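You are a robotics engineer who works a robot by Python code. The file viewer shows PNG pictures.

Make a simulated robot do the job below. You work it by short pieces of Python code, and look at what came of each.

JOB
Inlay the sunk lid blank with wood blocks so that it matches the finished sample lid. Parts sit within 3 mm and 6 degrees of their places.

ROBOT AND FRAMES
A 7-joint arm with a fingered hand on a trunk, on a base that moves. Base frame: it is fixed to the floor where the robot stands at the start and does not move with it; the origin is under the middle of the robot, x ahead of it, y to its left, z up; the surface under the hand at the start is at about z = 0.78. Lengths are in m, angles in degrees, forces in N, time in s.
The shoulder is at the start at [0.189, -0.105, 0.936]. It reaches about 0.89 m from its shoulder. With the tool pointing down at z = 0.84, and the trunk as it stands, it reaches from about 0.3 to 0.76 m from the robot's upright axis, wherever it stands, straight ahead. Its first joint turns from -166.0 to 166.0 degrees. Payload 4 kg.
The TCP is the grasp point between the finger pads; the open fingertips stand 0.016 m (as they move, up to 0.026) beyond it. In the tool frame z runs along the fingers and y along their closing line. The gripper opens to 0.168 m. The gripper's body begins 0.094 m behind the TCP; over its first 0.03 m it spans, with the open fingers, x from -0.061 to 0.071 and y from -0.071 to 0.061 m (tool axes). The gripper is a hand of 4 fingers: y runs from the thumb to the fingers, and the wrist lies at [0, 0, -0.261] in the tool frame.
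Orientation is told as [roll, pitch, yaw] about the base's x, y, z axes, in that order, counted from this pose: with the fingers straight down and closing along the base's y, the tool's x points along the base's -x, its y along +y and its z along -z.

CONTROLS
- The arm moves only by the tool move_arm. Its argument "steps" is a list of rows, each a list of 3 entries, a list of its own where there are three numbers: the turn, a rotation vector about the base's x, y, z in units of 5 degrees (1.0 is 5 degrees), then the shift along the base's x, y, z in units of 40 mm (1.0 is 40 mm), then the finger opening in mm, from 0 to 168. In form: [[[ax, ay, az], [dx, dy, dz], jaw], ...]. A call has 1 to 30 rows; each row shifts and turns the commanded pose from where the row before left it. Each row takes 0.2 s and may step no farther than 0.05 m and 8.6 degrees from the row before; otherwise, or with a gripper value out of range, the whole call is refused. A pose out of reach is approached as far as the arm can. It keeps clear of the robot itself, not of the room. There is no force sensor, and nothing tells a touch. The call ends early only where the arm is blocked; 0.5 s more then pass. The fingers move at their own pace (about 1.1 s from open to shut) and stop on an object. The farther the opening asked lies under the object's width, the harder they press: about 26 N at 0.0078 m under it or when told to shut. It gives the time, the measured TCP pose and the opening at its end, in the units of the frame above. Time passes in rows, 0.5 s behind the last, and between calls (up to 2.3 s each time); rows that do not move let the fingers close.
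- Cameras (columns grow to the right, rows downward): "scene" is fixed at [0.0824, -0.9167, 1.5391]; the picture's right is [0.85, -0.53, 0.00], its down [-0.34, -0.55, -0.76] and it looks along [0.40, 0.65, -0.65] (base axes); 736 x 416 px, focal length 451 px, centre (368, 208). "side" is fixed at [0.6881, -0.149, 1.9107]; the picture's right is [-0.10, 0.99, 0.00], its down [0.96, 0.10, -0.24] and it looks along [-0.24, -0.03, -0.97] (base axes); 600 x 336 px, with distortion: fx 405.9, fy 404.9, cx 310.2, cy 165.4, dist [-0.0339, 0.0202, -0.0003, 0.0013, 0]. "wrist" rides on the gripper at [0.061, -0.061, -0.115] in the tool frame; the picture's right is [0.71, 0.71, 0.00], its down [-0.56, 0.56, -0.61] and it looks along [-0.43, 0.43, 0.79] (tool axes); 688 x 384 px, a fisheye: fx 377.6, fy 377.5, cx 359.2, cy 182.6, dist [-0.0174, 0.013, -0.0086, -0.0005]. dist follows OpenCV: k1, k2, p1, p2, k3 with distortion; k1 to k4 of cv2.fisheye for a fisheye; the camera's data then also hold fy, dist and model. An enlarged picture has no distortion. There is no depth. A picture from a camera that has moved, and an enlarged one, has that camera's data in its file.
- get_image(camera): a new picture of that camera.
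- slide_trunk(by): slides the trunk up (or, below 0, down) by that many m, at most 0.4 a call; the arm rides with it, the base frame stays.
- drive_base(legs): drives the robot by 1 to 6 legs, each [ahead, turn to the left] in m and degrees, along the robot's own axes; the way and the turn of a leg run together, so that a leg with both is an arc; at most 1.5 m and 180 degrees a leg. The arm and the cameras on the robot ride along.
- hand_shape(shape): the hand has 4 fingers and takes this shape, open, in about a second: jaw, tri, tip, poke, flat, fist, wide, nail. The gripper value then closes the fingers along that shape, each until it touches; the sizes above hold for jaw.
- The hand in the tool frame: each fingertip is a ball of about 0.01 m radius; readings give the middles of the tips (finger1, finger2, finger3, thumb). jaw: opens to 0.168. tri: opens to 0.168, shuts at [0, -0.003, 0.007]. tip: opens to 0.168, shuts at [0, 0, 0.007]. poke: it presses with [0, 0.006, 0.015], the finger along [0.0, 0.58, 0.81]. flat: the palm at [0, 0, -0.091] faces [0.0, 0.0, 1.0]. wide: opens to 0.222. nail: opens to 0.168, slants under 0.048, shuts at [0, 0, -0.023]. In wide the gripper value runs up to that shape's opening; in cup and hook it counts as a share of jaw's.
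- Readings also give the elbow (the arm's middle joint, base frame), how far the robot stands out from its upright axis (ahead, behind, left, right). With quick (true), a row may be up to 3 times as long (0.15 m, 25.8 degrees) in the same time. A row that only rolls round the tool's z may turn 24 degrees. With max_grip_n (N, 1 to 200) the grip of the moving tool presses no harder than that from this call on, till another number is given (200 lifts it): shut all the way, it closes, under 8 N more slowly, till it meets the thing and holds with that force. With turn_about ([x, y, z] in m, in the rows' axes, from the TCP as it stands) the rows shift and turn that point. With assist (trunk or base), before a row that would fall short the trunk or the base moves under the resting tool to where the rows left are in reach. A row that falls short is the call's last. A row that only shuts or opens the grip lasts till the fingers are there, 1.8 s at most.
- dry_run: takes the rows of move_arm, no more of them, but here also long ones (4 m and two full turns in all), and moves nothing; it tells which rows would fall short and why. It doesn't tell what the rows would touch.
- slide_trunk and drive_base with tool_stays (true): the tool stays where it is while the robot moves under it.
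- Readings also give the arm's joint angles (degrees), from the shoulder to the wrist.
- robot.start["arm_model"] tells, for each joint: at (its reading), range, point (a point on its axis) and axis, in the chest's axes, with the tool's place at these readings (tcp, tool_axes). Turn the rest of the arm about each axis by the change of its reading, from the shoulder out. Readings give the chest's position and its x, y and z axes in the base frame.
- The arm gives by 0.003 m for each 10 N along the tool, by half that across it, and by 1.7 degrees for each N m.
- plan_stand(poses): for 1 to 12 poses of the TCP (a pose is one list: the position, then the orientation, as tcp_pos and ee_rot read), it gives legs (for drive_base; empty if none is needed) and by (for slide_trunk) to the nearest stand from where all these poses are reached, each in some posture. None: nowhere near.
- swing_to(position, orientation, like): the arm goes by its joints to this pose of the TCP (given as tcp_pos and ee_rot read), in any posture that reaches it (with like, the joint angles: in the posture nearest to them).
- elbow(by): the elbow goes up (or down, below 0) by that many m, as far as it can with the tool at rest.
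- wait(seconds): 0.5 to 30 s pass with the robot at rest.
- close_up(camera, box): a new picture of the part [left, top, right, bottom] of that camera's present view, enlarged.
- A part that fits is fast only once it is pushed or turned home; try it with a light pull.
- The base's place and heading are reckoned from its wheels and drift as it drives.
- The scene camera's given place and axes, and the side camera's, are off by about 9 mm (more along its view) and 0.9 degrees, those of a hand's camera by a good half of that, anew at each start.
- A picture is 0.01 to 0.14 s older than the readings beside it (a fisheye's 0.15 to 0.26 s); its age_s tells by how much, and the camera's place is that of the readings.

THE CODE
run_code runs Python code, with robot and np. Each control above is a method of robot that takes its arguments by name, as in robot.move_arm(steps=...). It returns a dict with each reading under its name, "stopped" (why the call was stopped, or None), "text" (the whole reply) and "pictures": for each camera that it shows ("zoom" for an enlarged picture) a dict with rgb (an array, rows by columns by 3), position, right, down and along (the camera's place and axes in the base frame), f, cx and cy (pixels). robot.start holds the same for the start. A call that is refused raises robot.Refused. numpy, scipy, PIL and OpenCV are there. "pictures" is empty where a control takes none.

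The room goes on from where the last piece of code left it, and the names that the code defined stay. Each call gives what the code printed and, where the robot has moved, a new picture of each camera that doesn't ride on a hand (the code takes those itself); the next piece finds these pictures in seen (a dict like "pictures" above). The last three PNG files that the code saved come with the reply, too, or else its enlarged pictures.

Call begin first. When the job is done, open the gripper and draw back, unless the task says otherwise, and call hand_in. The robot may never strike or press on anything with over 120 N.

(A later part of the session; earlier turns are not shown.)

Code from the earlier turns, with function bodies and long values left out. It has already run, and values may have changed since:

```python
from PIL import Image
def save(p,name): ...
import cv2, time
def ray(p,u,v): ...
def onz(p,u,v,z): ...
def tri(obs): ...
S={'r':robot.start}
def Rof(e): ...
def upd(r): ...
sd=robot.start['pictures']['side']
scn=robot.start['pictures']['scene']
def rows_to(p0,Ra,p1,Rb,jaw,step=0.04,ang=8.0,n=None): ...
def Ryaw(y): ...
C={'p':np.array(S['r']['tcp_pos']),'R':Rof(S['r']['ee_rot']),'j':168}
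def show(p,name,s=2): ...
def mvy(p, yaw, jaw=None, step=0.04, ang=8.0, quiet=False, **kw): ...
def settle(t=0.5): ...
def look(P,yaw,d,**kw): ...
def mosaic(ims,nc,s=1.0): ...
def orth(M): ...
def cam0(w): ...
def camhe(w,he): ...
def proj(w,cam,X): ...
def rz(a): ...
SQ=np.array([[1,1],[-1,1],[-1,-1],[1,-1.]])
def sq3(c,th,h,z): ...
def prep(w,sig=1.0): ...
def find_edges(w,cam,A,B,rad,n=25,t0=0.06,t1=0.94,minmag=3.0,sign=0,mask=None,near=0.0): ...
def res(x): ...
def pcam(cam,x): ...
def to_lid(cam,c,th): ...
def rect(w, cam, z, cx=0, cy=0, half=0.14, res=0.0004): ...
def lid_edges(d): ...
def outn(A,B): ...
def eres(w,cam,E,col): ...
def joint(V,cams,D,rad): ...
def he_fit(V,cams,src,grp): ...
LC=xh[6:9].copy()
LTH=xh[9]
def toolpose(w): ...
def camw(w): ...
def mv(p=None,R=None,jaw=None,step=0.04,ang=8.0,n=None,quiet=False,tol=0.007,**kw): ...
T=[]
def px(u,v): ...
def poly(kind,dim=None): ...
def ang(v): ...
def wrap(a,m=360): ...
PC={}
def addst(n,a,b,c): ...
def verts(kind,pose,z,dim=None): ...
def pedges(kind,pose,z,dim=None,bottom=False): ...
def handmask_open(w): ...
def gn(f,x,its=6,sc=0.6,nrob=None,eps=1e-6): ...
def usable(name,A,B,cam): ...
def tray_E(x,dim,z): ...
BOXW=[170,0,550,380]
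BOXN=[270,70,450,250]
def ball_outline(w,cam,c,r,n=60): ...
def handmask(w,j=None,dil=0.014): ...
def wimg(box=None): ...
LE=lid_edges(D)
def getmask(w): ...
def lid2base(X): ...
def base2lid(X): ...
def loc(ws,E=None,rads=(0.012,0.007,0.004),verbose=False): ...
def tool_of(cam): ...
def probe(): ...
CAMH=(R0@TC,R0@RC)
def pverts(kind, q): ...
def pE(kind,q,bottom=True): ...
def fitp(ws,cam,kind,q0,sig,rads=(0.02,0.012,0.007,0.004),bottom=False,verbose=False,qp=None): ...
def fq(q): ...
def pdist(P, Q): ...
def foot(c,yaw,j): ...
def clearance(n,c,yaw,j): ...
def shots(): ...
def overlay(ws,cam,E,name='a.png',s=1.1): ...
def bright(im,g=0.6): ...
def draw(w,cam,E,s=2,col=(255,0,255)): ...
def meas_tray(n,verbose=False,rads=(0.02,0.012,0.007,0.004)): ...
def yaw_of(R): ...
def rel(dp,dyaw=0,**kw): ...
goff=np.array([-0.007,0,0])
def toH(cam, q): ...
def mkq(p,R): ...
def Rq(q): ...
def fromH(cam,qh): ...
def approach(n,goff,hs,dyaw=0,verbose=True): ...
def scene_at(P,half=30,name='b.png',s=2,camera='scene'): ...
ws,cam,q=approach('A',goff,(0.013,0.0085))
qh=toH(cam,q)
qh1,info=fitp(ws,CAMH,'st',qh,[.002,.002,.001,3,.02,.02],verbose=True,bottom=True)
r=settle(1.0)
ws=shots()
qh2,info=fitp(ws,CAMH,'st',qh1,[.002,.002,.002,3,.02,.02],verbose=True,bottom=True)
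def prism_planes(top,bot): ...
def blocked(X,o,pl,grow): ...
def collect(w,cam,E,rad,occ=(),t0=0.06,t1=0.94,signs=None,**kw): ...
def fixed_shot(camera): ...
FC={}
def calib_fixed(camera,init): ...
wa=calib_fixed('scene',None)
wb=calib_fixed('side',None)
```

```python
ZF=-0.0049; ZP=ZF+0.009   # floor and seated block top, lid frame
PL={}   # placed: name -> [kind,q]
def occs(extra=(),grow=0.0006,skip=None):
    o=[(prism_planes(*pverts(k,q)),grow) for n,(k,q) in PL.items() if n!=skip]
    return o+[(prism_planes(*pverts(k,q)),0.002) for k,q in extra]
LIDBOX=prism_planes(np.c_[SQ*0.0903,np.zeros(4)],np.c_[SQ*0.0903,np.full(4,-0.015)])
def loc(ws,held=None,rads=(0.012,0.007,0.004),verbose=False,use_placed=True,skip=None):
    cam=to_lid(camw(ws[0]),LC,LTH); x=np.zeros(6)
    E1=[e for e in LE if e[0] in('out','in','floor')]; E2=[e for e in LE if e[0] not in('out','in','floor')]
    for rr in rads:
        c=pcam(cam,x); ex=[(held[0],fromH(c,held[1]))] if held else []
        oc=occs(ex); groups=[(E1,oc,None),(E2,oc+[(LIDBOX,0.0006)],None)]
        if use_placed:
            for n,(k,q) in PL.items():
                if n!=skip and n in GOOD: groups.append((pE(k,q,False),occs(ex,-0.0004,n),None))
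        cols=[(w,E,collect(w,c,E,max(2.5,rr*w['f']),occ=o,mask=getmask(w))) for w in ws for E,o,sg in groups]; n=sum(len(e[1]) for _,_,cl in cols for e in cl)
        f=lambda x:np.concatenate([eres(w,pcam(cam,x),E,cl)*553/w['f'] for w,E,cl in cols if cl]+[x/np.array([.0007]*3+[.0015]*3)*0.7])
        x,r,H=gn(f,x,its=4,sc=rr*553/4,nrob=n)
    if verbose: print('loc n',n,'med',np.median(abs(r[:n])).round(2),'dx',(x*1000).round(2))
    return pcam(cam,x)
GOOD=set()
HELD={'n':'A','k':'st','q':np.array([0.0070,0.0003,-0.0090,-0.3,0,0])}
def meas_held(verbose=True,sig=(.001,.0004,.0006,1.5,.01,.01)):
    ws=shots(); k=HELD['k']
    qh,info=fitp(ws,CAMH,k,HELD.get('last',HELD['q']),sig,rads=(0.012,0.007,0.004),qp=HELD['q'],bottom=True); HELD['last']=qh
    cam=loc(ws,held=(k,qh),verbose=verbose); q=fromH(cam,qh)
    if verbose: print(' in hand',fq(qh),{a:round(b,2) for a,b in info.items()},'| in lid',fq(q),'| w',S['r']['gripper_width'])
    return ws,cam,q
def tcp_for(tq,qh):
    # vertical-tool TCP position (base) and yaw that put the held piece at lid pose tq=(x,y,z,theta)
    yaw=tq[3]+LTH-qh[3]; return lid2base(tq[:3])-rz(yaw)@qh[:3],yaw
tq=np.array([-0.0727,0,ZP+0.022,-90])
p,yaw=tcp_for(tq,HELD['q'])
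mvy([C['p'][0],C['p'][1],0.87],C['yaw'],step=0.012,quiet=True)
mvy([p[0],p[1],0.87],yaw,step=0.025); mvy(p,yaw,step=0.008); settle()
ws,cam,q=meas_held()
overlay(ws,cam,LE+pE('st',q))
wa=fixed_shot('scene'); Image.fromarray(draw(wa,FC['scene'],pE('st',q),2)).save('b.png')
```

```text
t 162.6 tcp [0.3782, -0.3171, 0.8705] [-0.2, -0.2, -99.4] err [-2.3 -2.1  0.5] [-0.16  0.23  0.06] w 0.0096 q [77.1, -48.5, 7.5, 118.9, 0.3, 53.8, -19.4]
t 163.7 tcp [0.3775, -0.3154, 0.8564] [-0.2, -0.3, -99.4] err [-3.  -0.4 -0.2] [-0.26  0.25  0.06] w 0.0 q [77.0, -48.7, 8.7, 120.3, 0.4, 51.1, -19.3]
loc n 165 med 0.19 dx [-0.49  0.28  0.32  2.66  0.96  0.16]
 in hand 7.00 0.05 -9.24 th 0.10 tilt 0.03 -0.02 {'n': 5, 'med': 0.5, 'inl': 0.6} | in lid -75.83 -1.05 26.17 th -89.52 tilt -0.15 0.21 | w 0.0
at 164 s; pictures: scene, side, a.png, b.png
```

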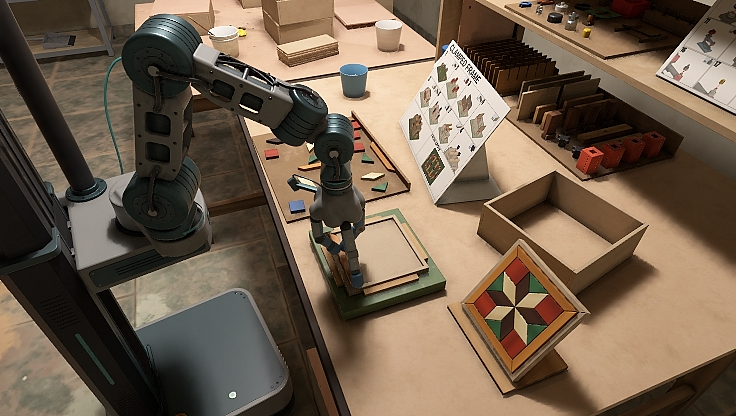

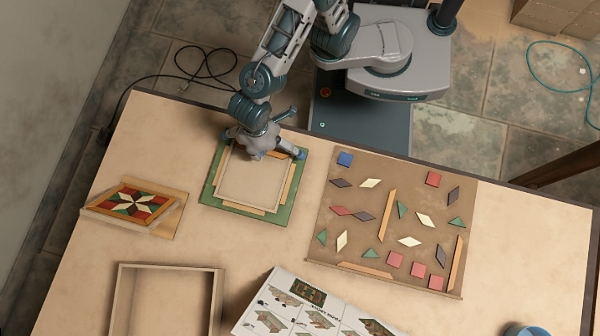

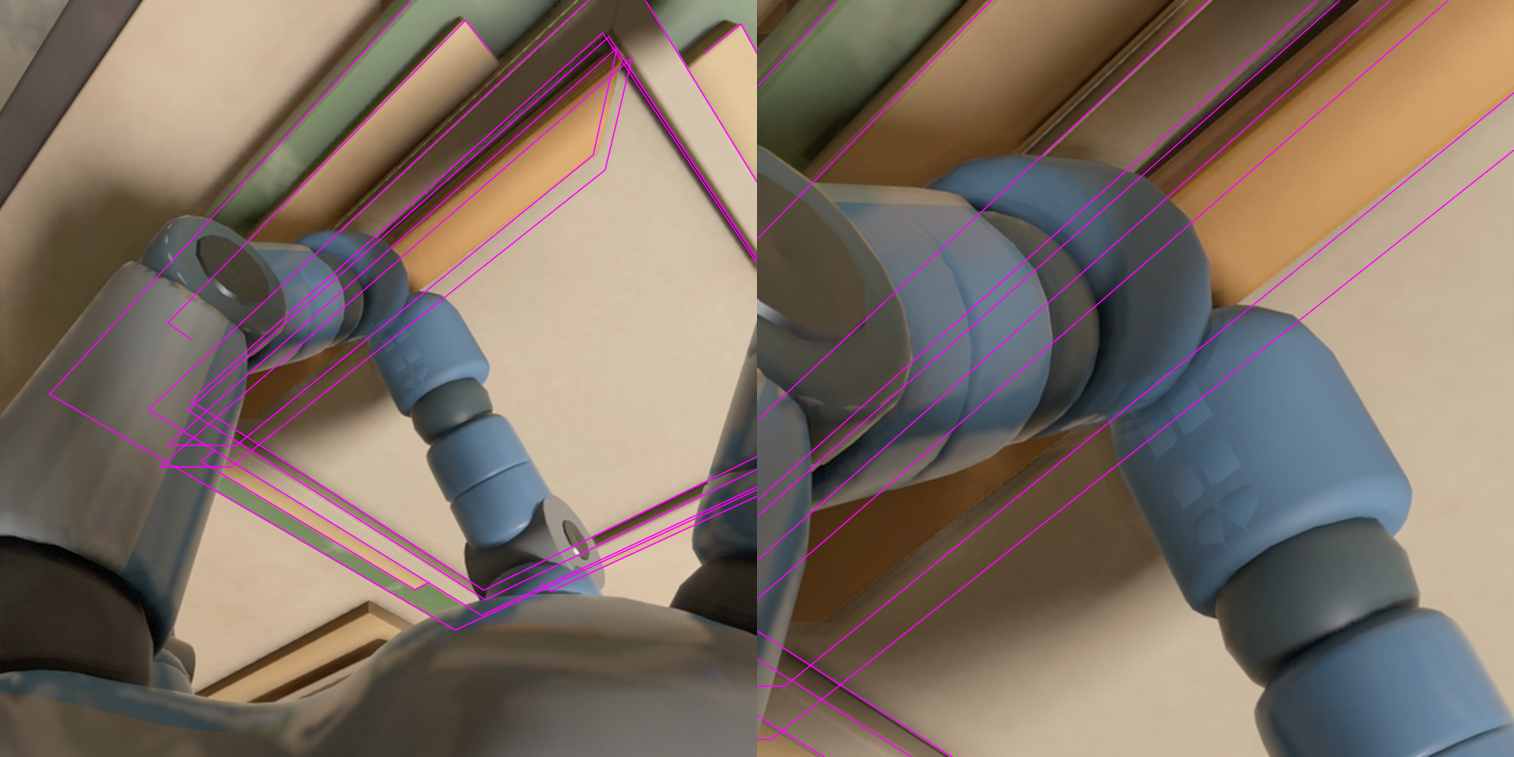

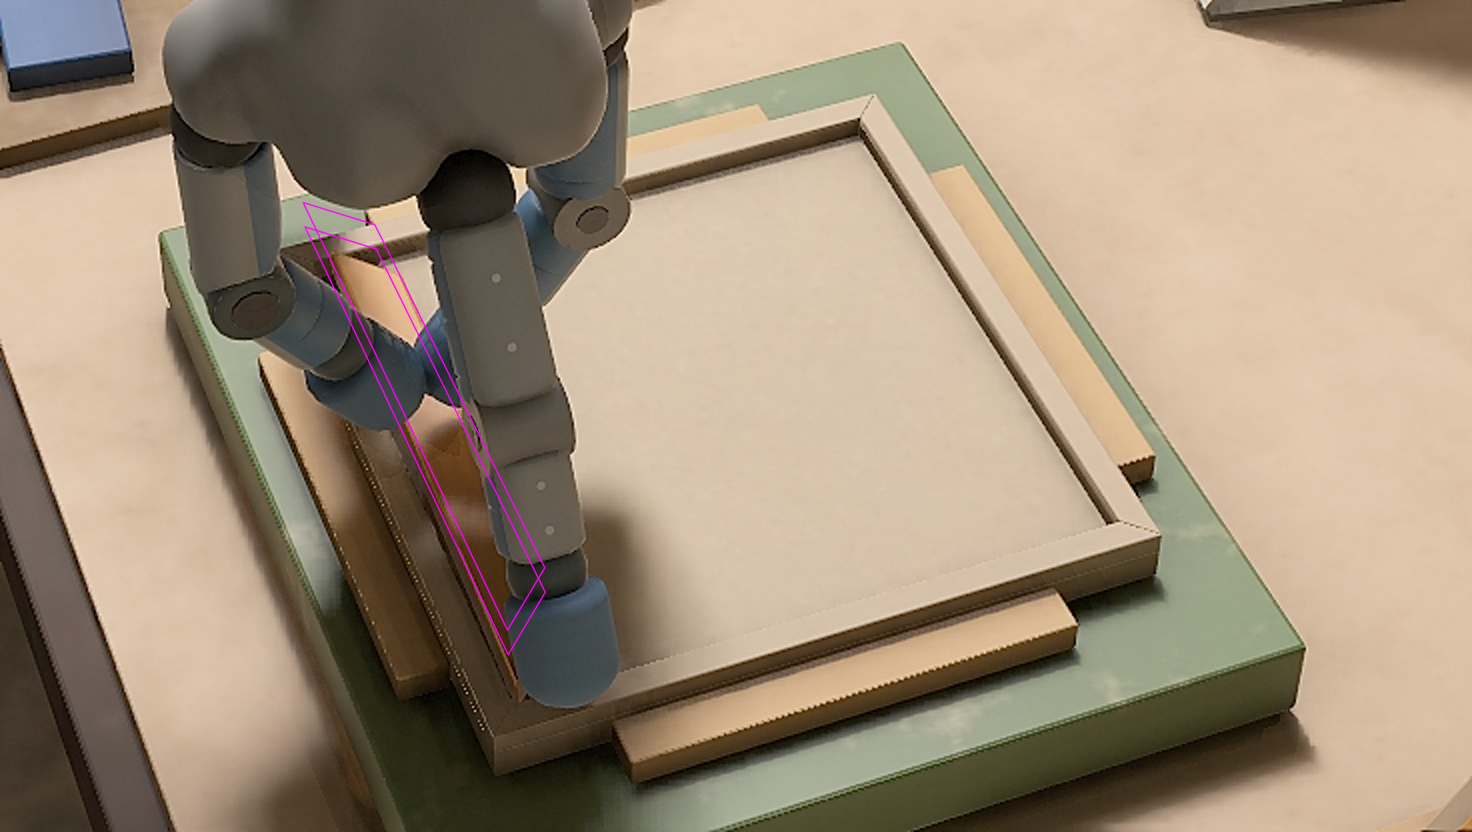

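```python
mvy([C['p'][0],C['p'][1],0.88],C['yaw'],jaw=60,quiet=True)
mvy([0.42,-0.05,0.90],-98,quiet=True)
def fit_multi(views,kind,q0,sig,rads=(0.002,0.0012,0.0008),name=None,bottom=False,qp=None):
    # views: list of (w,cam); rads in metres at the piece
    x=np.array(q0,float); qp=x.copy() if qp is None else np.array(qp,float); sig=np.array(sig,float)
    for rr in rads:
        E=pE(kind,x,bottom); oc=occs(grow=-0.0003,skip=name); cols=[]
        for w,cam in views:
            mpp=np.linalg.norm(cam[0]-x[:3])/w['f']
            cols.append((w,cam,mpp,collect(w,cam,E,max(2.0,rr/mpp),occ=oc,mask=getmask(w),t0=0.1,t1=0.9,minmag=2.0)))
        n=sum(len(e[1]) for c in cols for e in c[3])
        f=lambda x:np.concatenate([eres(w,cam,pE(kind,x,bottom),cl)*min(mpp/0.00025,1) for w,cam,mpp,cl in cols]+[(x-qp)/sig])
        x,r,H=gn(f,x,its=4,sc=max(0.5,rr/0.00025/4),nrob=n)
    return x,dict(n=n,med=round(float(np.median(abs(r[:n]))),2) if n else 9,inl=round(float(np.mean(abs(r[:n])<1)),2) if n else 0)
def fixed_views(): return [(fixed_shot(c),FC[c]) for c in ('side','scene')]
def show_fixed(vs,E,names=('a.png','b.png')):
    for (w,cam),nm in zip(vs,names): Image.fromarray(draw(w,cam,E,2 if w['rgb'].shape[1]>700 else 2.4)).save(nm)
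vs=fixed_views()
q,info=fit_multi(vs,'st',[-0.072,0,ZP,-90,0,0],[.003,.003,.003,3,.05,.05],rads=(0.004,0.003,0.002,0.001,0.0008)); print(fq(q),info)
show_fixed(vs,pE('st',q,False))
```

```text
-72.69 -1.93 8.23 th -90.21 tilt -0.05 0.07 {'n': 92, 'med': 0.2, 'inl': 0.96}
at 167 s; pictures: scene, side, a.png, b.png
```

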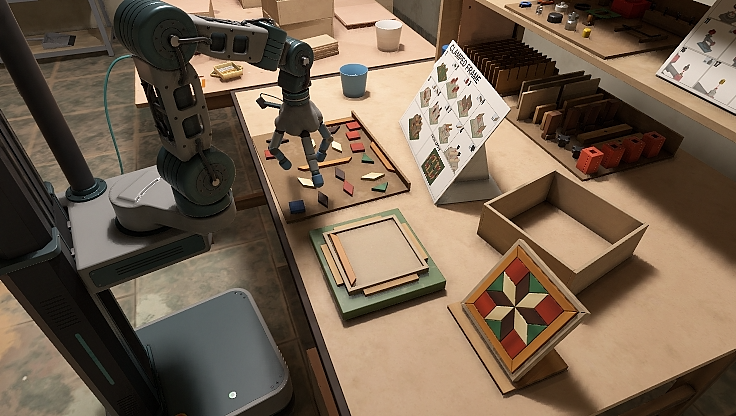

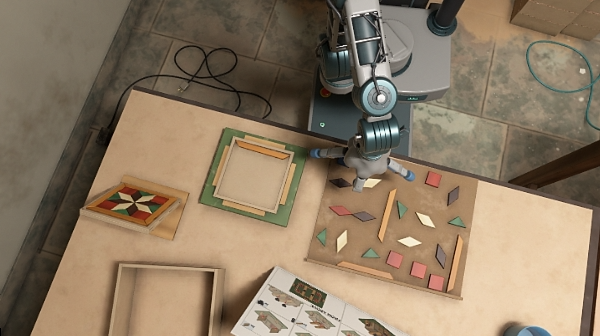

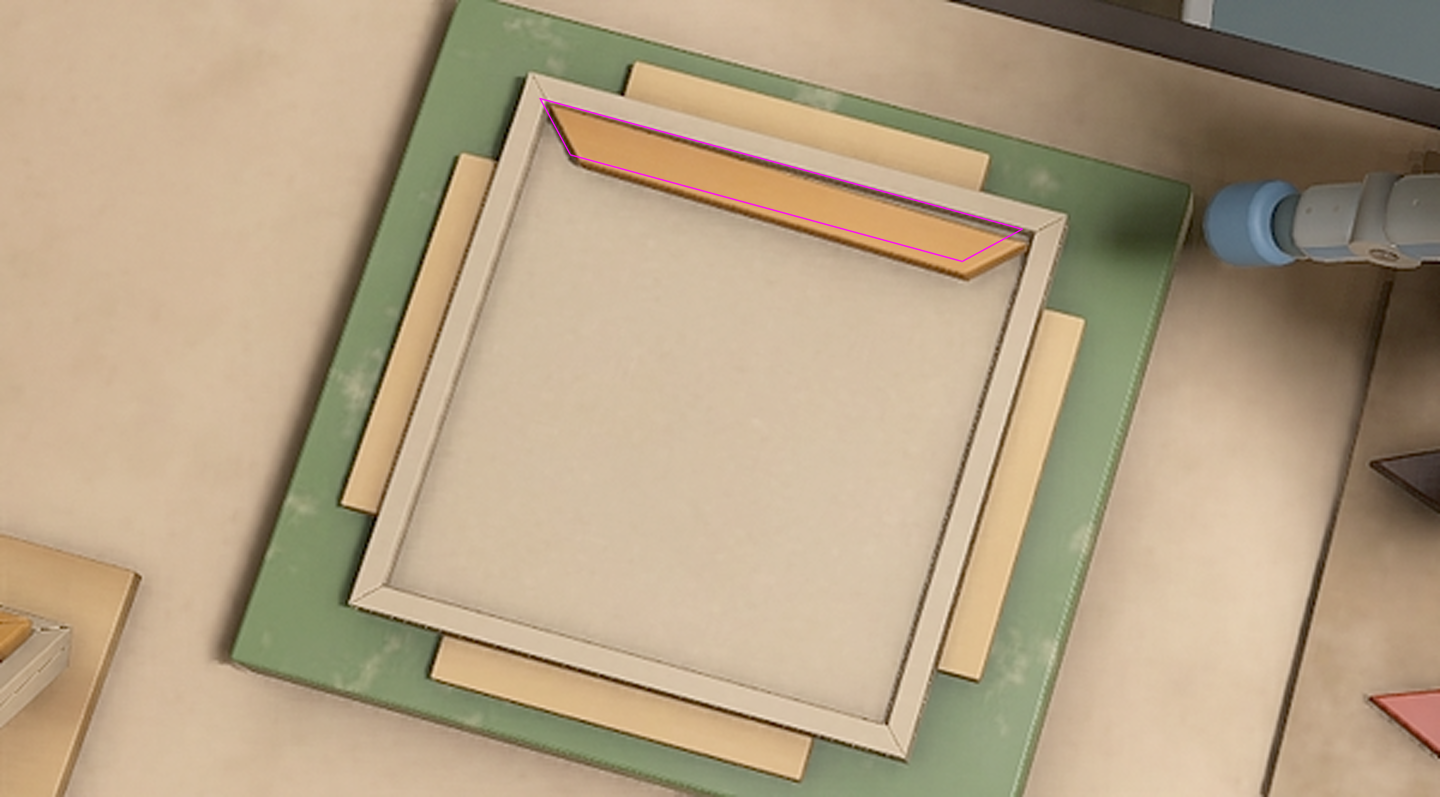

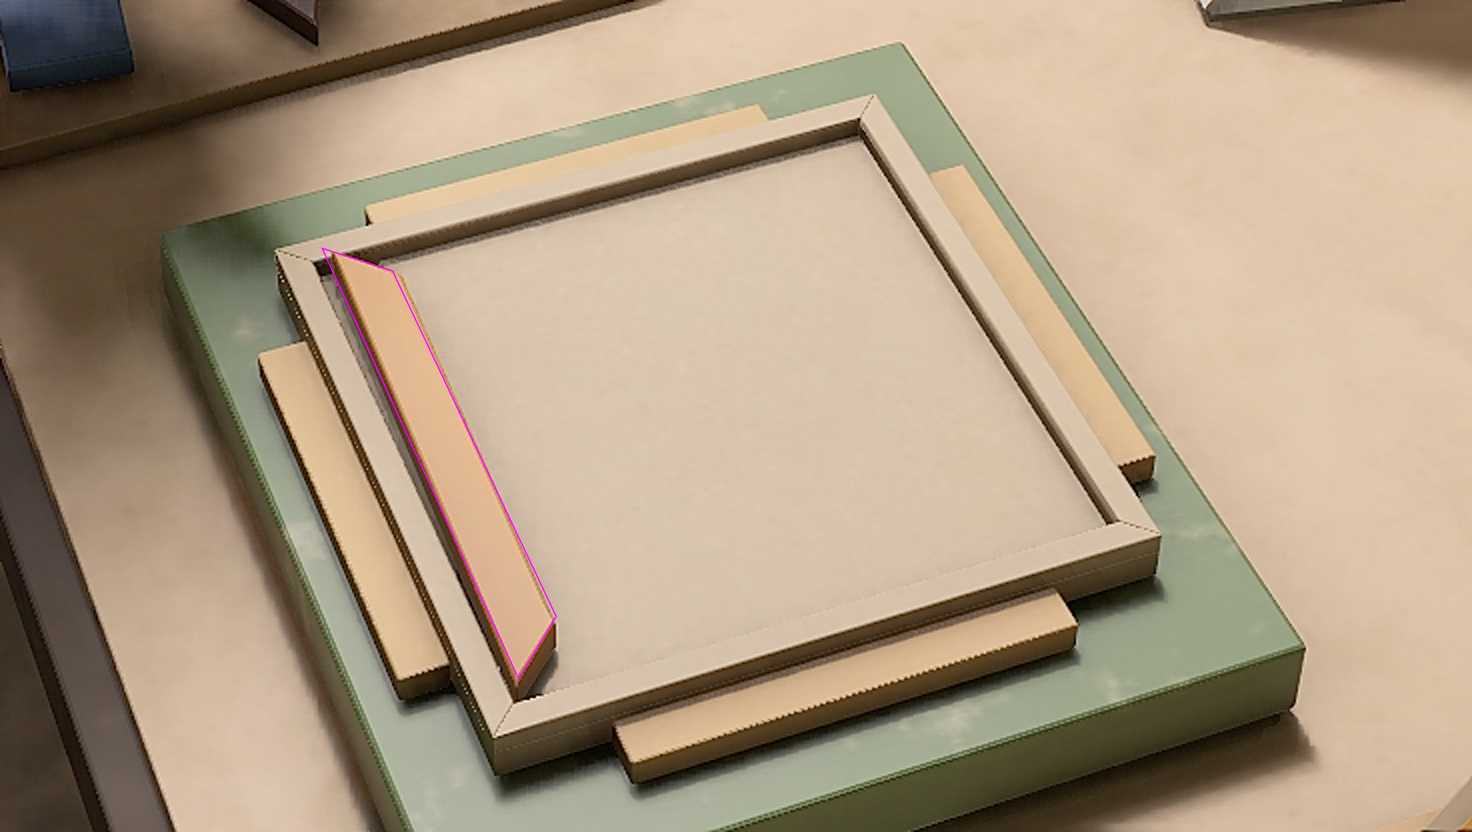

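```python
def lookl(Pl,yaw,d=0.07,box=(215,20,505,310)):
    look(lid2base(Pl),yaw,d,jaw=168,quiet=True); w=wimg(box); return w
def getmask(w):
    if 'mask' not in w:
        w['mask']=handmask(w) if w['jaw']<100 else openmask(w)
    return w['mask']
def openmask(w):
    m=np.zeros(w['rgb'].shape[:2],np.uint8); T0=T[0]
    for P in ([(-400,-600),(-60,-100),(0,330),(65,600),(100,688),(100,1200),(-400,1200)],[(525,490),(645,490),(688,688),(525,688)],[(100,740),(340,688),(430,635),(688,635),(688,480),(800,0),(800,-600),(1400,-600),(1400,1200),(100,1200)]):
        Q=(np.array(P,float)-[T0['cx'],T0['cy']])/T0['f']*w['f']+[w['cx'],w['cy']]; cv2.fillPoly(m,[np.round(Q).astype(np.int32)],1)
    return m==0
mvy([0.42,-0.25,0.90],-135,jaw=168,quiet=True)
w1=lookl([-0.07,0.03,0.004],-145,0.08); w2=lookl([-0.07,-0.03,0.004],-200,0.08)
PL['A']=['st',np.array([-0.070,0,ZP,-89,0,0])]
c1=loc([w1],verbose=True); c2=loc([w2],verbose=True)
best=None
for z0,tx in ((ZP,0),(ZP+0.0025,-0.03),(ZP+0.0025,0.03)):
    q,info=fit_multi([(w1,c1),(w2,c2)]+vs,'st',[-0.070,0,z0,-91,tx,0],[.003,.003,.003,3,.05,.05],rads=(0.003,0.002,0.001,0.0008),name='A'); print(fq(q),info)
    if best is None or info['n']*info['inl']>best[0]: best=(info['n']*info['inl'],q)
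q=best[1]
Image.fromarray(mosaic([draw(w1,c1,pE('st',q,False),1.15),draw(w2,c2,pE('st',q,False),1.15)],2)).save('a.png')
```

```text
loc n 213 med 0.24 dx [-1.29 -0.02  0.16 -0.73 -0.49  0.08]
loc n 212 med 0.24 dx [-1.04  0.38 -0.02 -0.28 -1.27 -0.16]
-70.97 -0.10 4.24 th -91.59 tilt -0.07 0.15 {'n': 238, 'med': 0.36, 'inl': 0.83}
-70.97 -0.10 4.24 th -91.59 tilt -0.07 0.17 {'n': 238, 'med': 0.37, 'inl': 0.83}
-70.76 0.81 5.56 th -91.06 tilt 1.40 7.20 {'n': 225, 'med': 0.37, 'inl': 0.74}
at 172 s; pictures: scene, side, a.png
```

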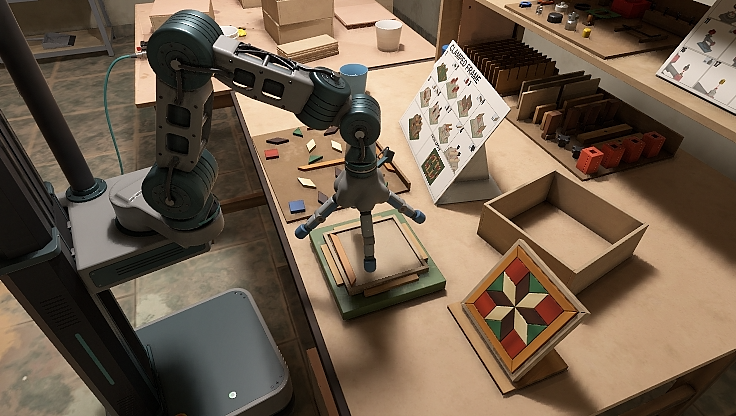

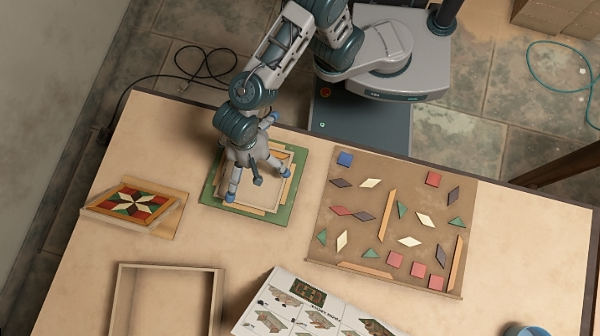

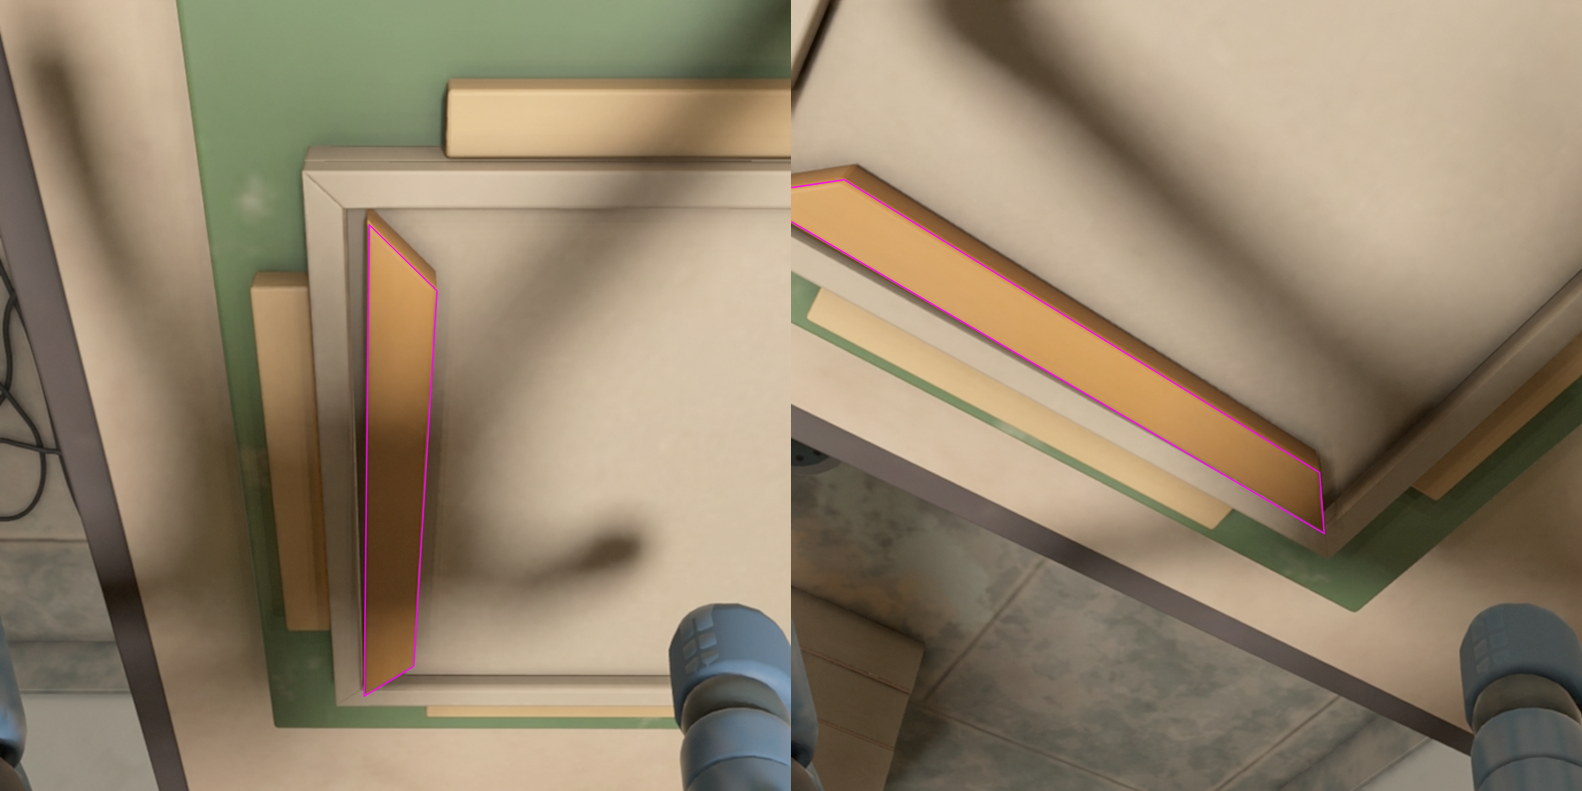

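```python
PL['A'][1]=np.array([q[0],q[1],ZP,q[3],0,0]); del PC['A']
mvy(lid2base([0,0,0.07]),-100,quiet=True)
r=upd(robot.hand_shape(shape='poke')); print(r['gripper_width'],r['fingertips'])
w=wimg(BOXW); z=scene_at(C['p']+[0,0,0.03],55,'b.png',1.5)
r=mv(jaw=0,n=2,quiet=True); r=settle(1); print(r['gripper_width'],r['fingertips']); w2=wimg(BOXW)
Image.fromarray(mosaic([bright(w['rgb']),bright(w2['rgb'])],2)).save('a.png')
```

```text
0.0 [[0.02, 0.0001, -0.0239], [0.0005, 0.0186, -0.0224], [-0.0201, 0.0003, -0.0252], [0.0003, 0.0049, 0.0052]]
0.0 [[0.021, 0.0003, -0.0254], [0.0002, 0.0198, -0.0262], [-0.0209, 0.0005, -0.0267], [-0.0001, 0.0008, 0.0071]]
at 179 s; pictures: scene, side, b.png, a.png
```

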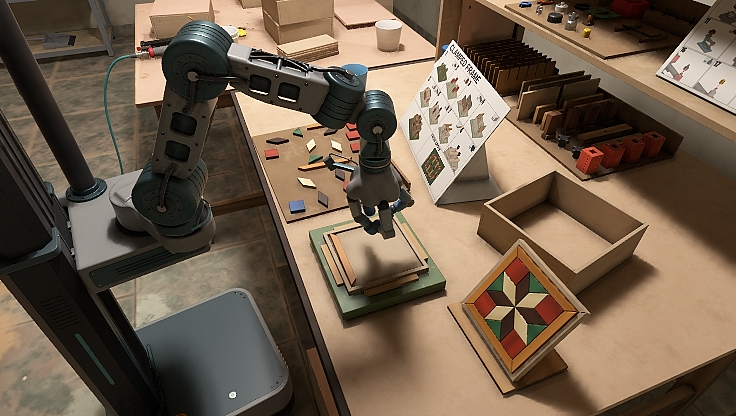

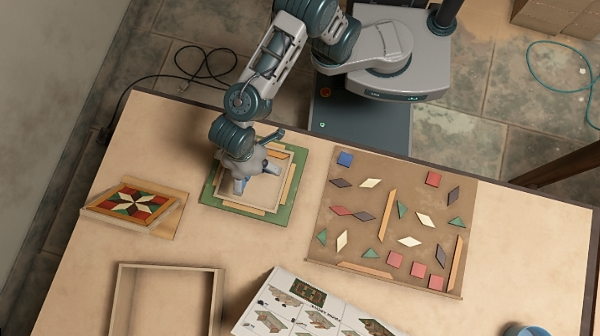

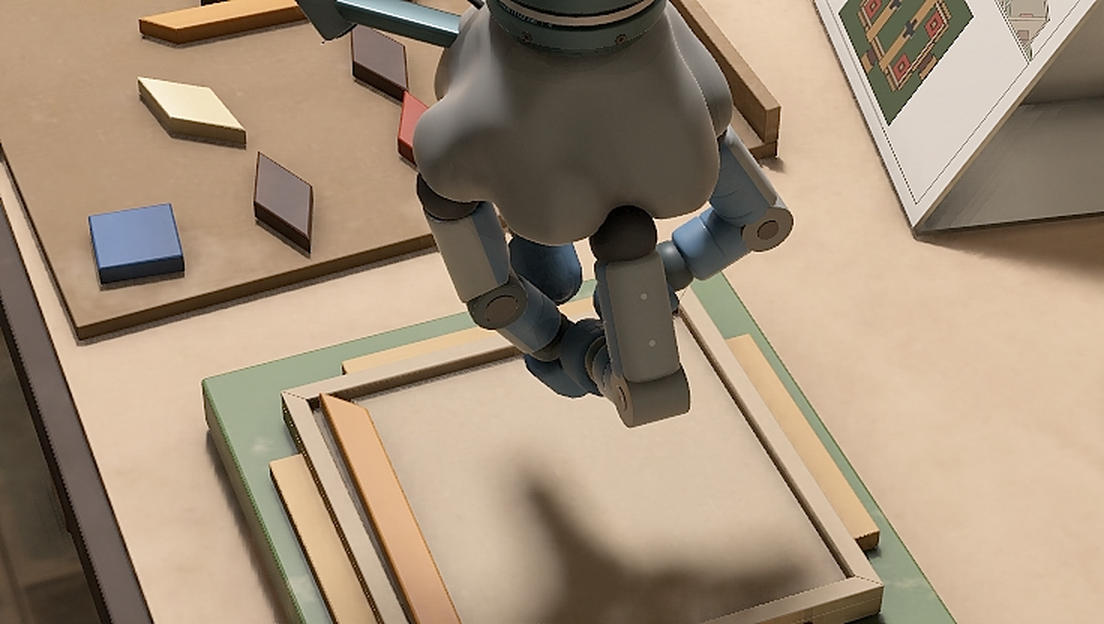

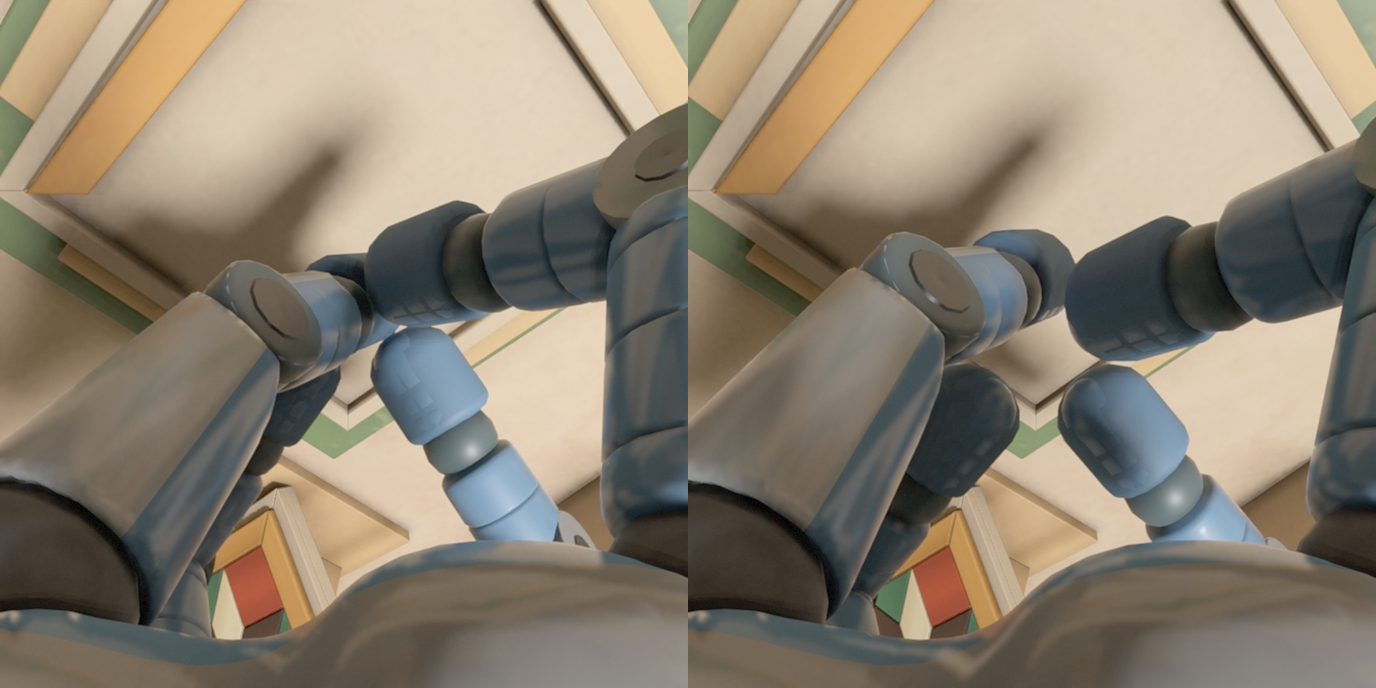

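```python
r=upd(robot.hand_shape(shape='tip')); C['j']=168
def goto_piece(n,dyaw,goff,j,z=0.83):
    k,p=PC[n]; c=p[:2]+(rz(p[2])@np.array(goff))[:2]; yaw=p[2]+dyaw
    yaw=min([yaw+360*i for i in (-2,-1,0,1)],key=lambda y:abs(y+85))
    print('clear',clearance(n,c,yaw,j),'yaw',round(yaw,1))
    if C['p'][2]<0.869: mvy([C['p'][0],C['p'][1],0.87],C['yaw'],quiet=True,step=0.015)
    mvy([c[0],c[1],0.87],yaw,jaw=j,quiet=True,tol=0.01); mvy([c[0],c[1],z],yaw,step=0.015,quiet=True); settle()
goto_piece('S1',-90,[0,0,0],46)
ws,cam,q=approach('S1',[0,0,0],(0.022,0.0115,0.008),dyaw=-90)
qh=toH(cam,q); print(fq(qh),S['r']['gripper_width'],S['r']['fingertips'])
overlay(ws,cam,pE('sq',q))
```

```text
clear [(np.float64(40.4), 'D3'), (np.float64(62.9), 'C2'), (np.float64(74.1), 'T1')] yaw -104.4
tool in piece [-3.53  2.28 33.73] 0.62 cmd err [-2.5  3.1  1.3] {'n': 60, 'med': 0.19692194318622316, 'inl': 0.8}
tool in piece [ 1.31  0.22 22.03] 0.25 cmd err [-0.2  1.9  1.1] {'n': 48, 'med': 0.17942030827813435, 'inl': 1.0}
tool in piece [-1.03  0.93 11.21] -0.23 cmd err [-1.6  3.  -0.3] {'n': 92, 'med': 0.2870636891622236, 'inl': 0.9239130434782609}
final tool in piece [-0.73  0.78 10.05] -0.04 cmd err [-1.6  3.7  2.4] 409.76 166.96 796.86 th -15.41 tilt 0.00 -0.00 {'n': 94, 'med': 0.25251862192089397, 'inl': 0.8723404255319149}
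0.80 0.75 -10.05 th 90.04 tilt 0.11 -0.12 0.0461 [[0.1241, 0.0005, -0.0128], [-0.0007, 0.0317, 0.0055], [-0.1242, -0.0005, -0.0125], [-0.0002, -0.0331, 0.0069]]
at 188 s; pictures: scene, side, a.png
```

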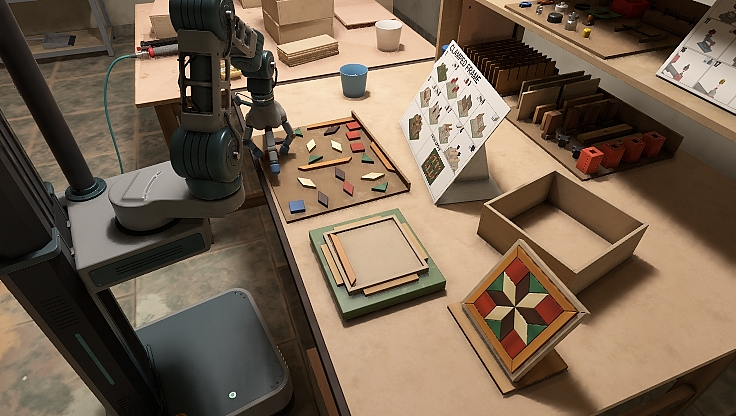

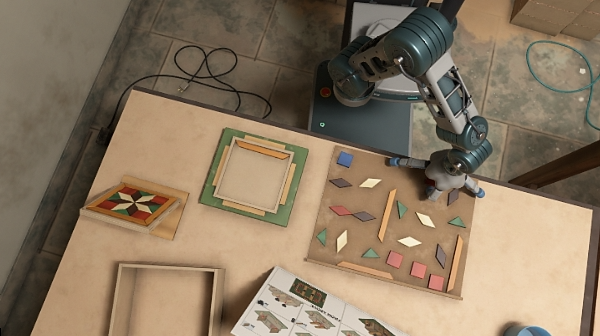

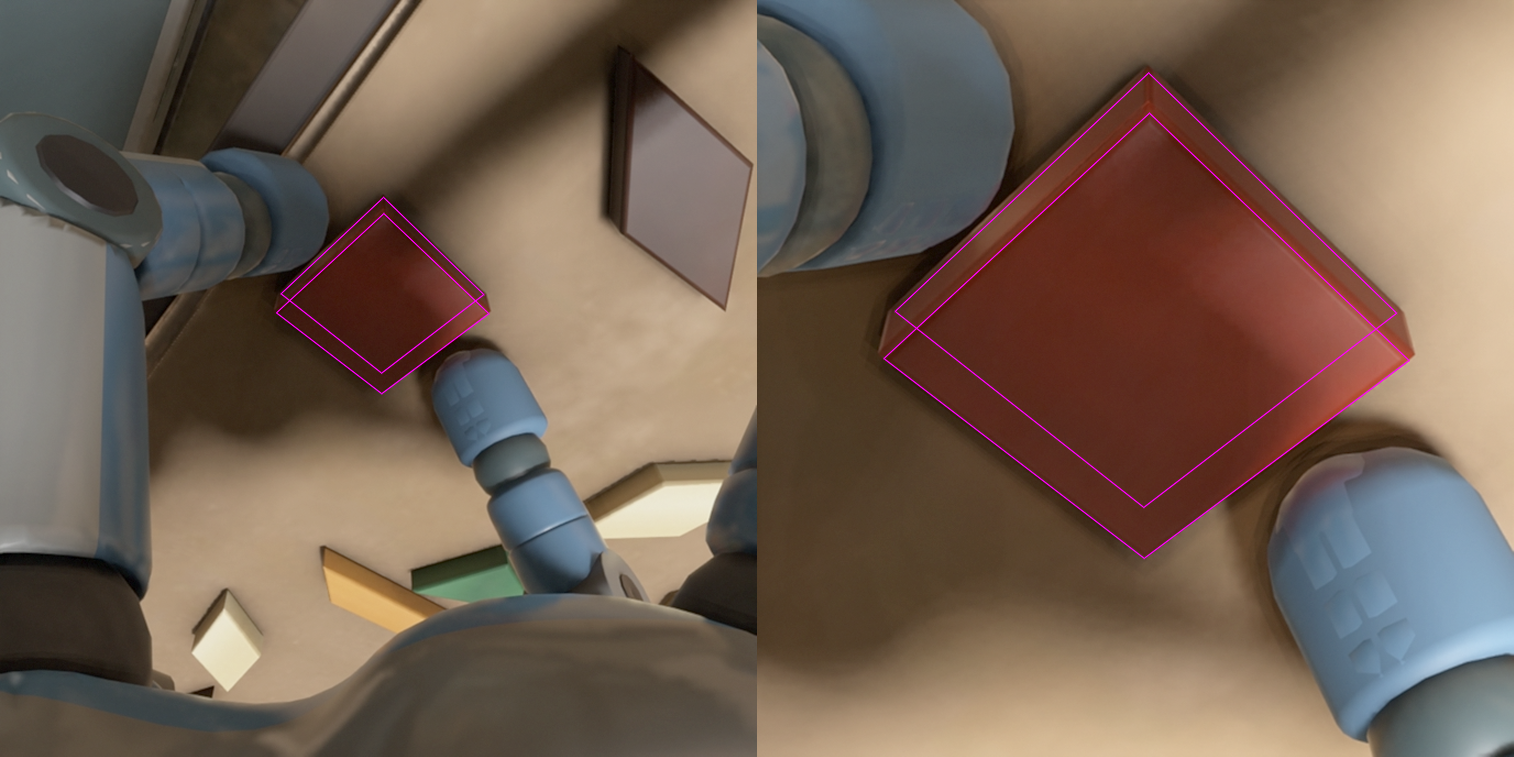

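```python
za=wimg([325,75,395,135]); zb=wimg([400,130,460,190])
Image.fromarray(mosaic([bright(za['rgb'],0.5),bright(zb['rgb'],0.5)],2)).save('a.png')
def st(r): 
    f=np.array(r['fingertips'])*1000; return 't %.1f w %.1f f2 %.1f %.1f th %.1f %.1f side %.0f %.0f z %.4f'%(r['time_s'],r['gripper_width']*1000,f[1,1],f[1,2],f[3,1],f[3,2],f[0,0],f[0,2],r['tcp_pos'][2])
print(st(S['r']))
r=mv(jaw=0,n=1,quiet=True,max_grip_n=2); print(st(r))
r=settle(0.5); print(st(r))
wn=wimg(BOXN); qa,info=fitp([wn],CAMH,'sq',qh,[.002,.002,.002,3,.002,.002],verbose=True,bottom=True)
r=rel([0,0,0.008],step=0.004); print(st(r))
ims=[wn]
for i in range(6):
    r=settle(3); wn=wimg(BOXN); qa,info=fitp([wn],CAMH,'sq',qa,[.002,.002,.002,3,.002,.002],bottom=True); print(st(r),fq(qa),info['n'],round(info['inl'],2)); 
    if i in(0,5): ims.append(wn)
Image.fromarray(mosaic([bright(w['rgb']) for w in ims],3,0.75)).save('b.png')
```

```text
t 187.9 w 46.1 f2 31.7 5.5 th -33.1 6.9 side 124 -13 z 0.8065
t 188.6 w 32.0 f2 28.7 6.7 th -26.3 7.3 side 124 -13 z 0.8077
t 189.1 w 34.6 f2 28.7 6.7 th -25.3 6.5 side 119 -7 z 0.8059
fit sq [  0.57   2.16 -10.73] 90.67 [ 0.12 -0.11] {'n': 33, 'med': 0.19, 'inl': 0.79}
t 189.9 w 34.6 f2 28.7 6.7 th -26.1 7.4 side 116 -6 z 0.8127
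t 192.9 w 34.6 f2 28.7 6.7 th -26.1 7.4 side 116 -6 z 0.8126 1.16 1.44 -11.48 th 89.83 tilt 0.12 -0.11 30 0.83
t 195.9 w 34.6 f2 28.7 6.7 th -26.1 7.4 side 116 -6 z 0.8126 1.22 1.48 -11.59 th 89.88 tilt 0.13 -0.10 30 0.83
t 198.9 w 34.6 f2 28.7 6.7 th -26.1 7.4 side 116 -6 z 0.8126 1.21 1.47 -11.57 th 89.86 tilt 0.13 -0.10 30 0.8
t 201.9 w 34.6 f2 28.7 6.7 th -26.1 7.4 side 116 -6 z 0.8126 1.21 1.47 -11.58 th 89.86 tilt 0.13 -0.10 30 0.8
t 204.9 w 34.6 f2 28.7 6.7 th -26.1 7.4 side 116 -6 z 0.8126 1.20 1.47 -11.56 th 89.86 tilt 0.13 -0.09 30 0.83
t 207.9 w 34.6 f2 28.7 6.7 th -26.1 7.4 side 116 -6 z 0.8126 1.21 1.48 -11.58 th 89.87 tilt 0.13 -0.09 30 0.83
at 208 s; pictures: scene, side, a.png, b.png
```

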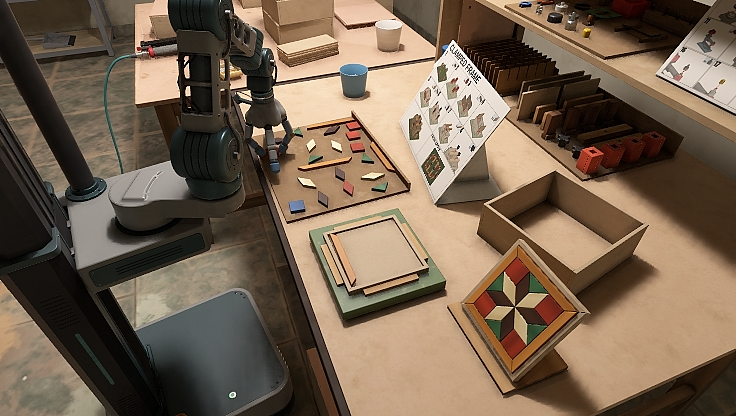

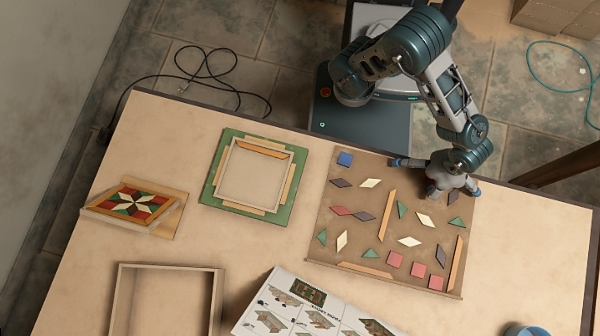

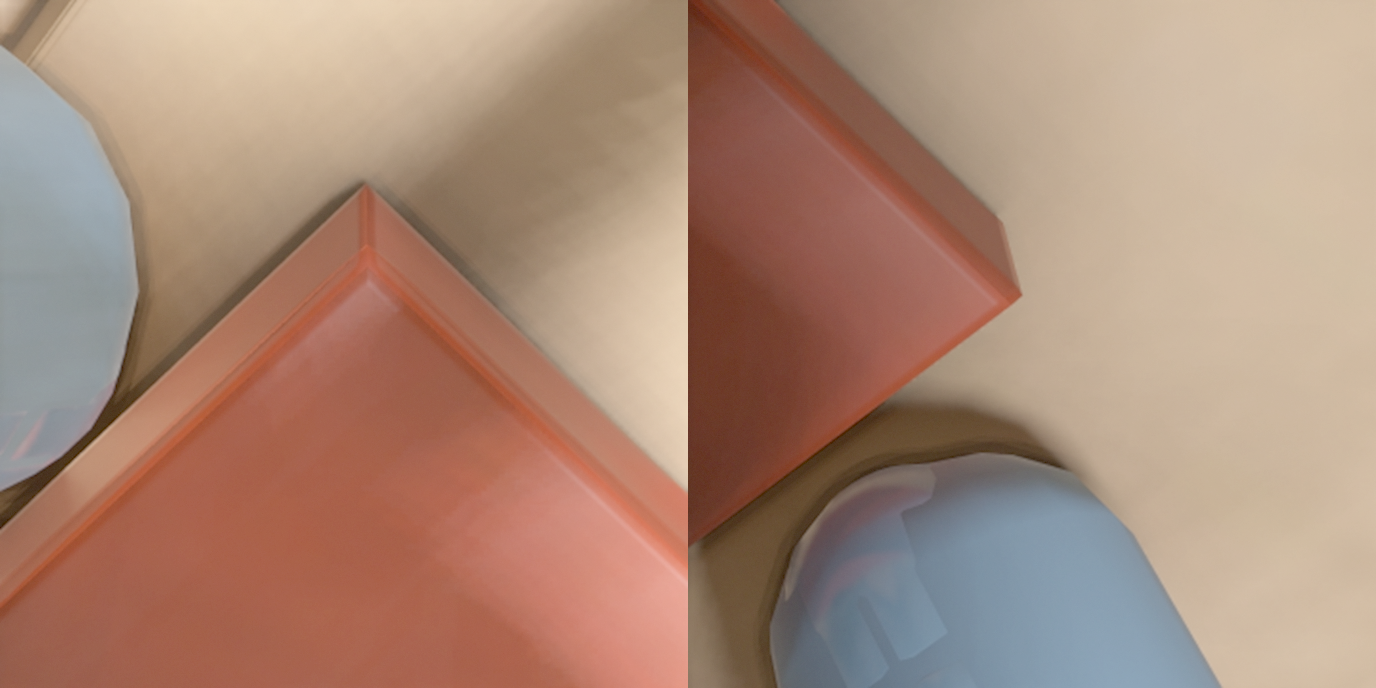

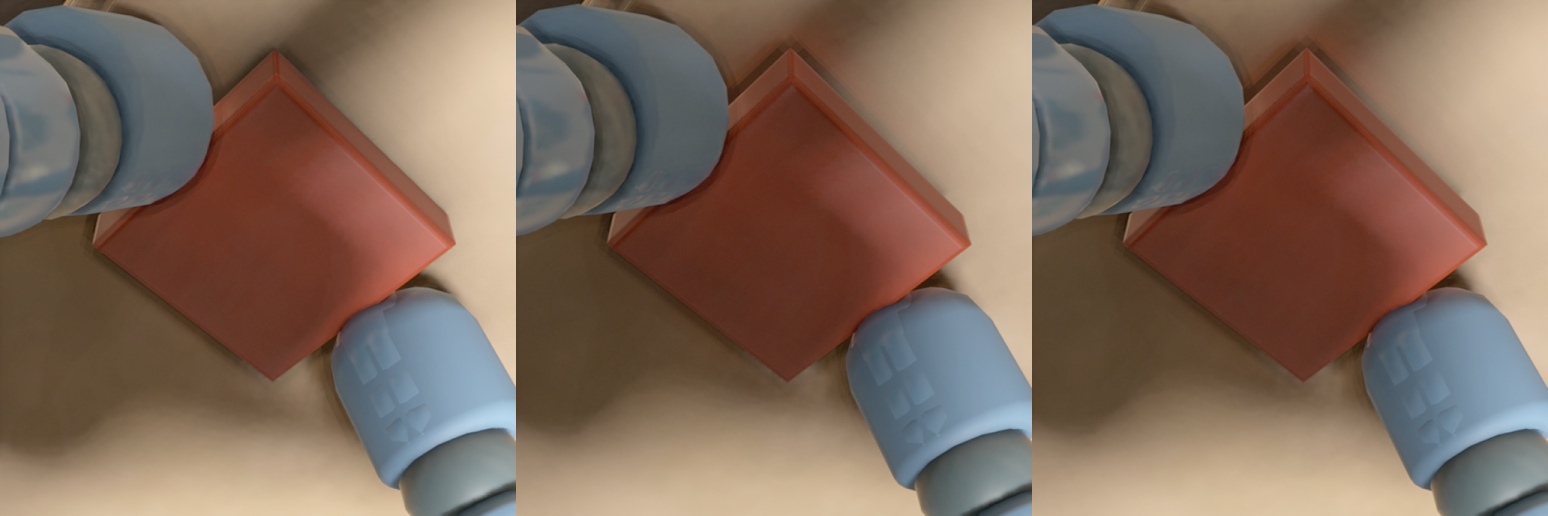

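```python
def usable(name,A,B,cam):
    n=outn(A,B); v=cam[0]-(A+B)/2; side=v@n/v[2]
    if name=='floor': return side<-0.45
    if name=='in': return side<-0.35
    if name in('cleat',): return side<-0.05 and side>-1.0
    if name in('board',): return side<-0.05 and side>-1.2
    if name=='out': return side<-0.05 or side>0.3
    if name=='cend': return side<-0.05
    if name=='top': return side<-0.01 or side>0.3
    if name=='sil': return side<0.0
    if name=='bot': return side>0.6
    if name=='sbot': return side>0.02
    return True
def sE(kind,q):
    t,b=pverts(kind,q); n=len(t)
    return [('sil',t[j],t[(j+1)%n]) for j in range(n)]+[('sbot',b[j],b[(j+1)%n]) for j in range(n)]
def fits(ws,cam,kind,q0,sig,rads=(0.012,0.007,0.004),qp=None):
    q0=np.array(q0,float); qp=q0 if qp is None else np.array(qp,float); sig=np.array(sig,float); x=q0.copy()
    for rr in rads:
        E=sE(kind,x); cols=[collect(w,cam,E,max(2.5,rr*w['f']),mask=getmask(w),t0=0.06,t1=0.94,minmag=1.5) for w in ws]; n=sum(len(e[1]) for c in cols for e in c)
        f=lambda x:np.concatenate([eres(w,cam,sE(kind,x),c)*min(1,1000/w['f']) for w,c in zip(ws,cols)]+[(x-qp)/sig*0.5])
        x,r,H=gn(f,x,its=4,sc=rr*800/4,nrob=n)
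    return x,dict(n=n,med=round(float(np.median(abs(r[:n]))),2) if n else 9,inl=round(float(np.mean(abs(r[:n])<0.8)),2) if n else 0)
def vis_edges(E,cam): return [e for e in E if usable(*e,cam)]
wn=wimg(BOXN); qb,info=fits([wn],CAMH,'sq',[0.0005,0.001,-0.0098,90,0,0],[.003,.003,.003,3,.002,.002]); print(fq(qb),info); q00=qb.copy()
for i in range(3):
    rows=([[[0,0,0.6],[0.25,0,0],0]]*3+[[[0,0,-0.6],[-0.25,0,0],0]]*3)*4
    r=upd(robot.move_arm(steps=rows)); wn=wimg(BOXN); qb,info=fits([wn],CAMH,'sq',qb,[.003,.003,.003,3,.002,.002]); print(st(r),fq(qb),info)
Image.fromarray(draw(wn,CAMH,vis_edges(sE('sq',qb),CAMH),2)).save('a.png')
```

```text
-0.56 0.85 -8.60 th 90.20 tilt 0.07 0.01 {'n': 32, 'med': 0.23, 'inl': 0.97}
t 213.1 w 34.6 f2 28.7 6.7 th -26.1 7.4 side 116 -6 z 0.8114 -0.55 0.82 -8.82 th 90.26 tilt 0.16 0.04 {'n': 32, 'med': 0.25, 'inl': 0.91}
t 218.4 w 34.3 f2 26.9 7.3 th -26.1 7.4 side 116 -6 z 0.8131 -0.63 0.76 -8.93 th 90.16 tilt 0.24 0.05 {'n': 31, 'med': 0.23, 'inl': 0.97}
t 223.6 w 34.3 f2 26.9 7.3 th -26.1 7.4 side 116 -6 z 0.8132 -0.62 0.75 -9.16 th 90.19 tilt 0.32 0.07 {'n': 31, 'med': 0.26, 'inl': 0.9}
at 224 s; pictures: scene, side, a.png
```

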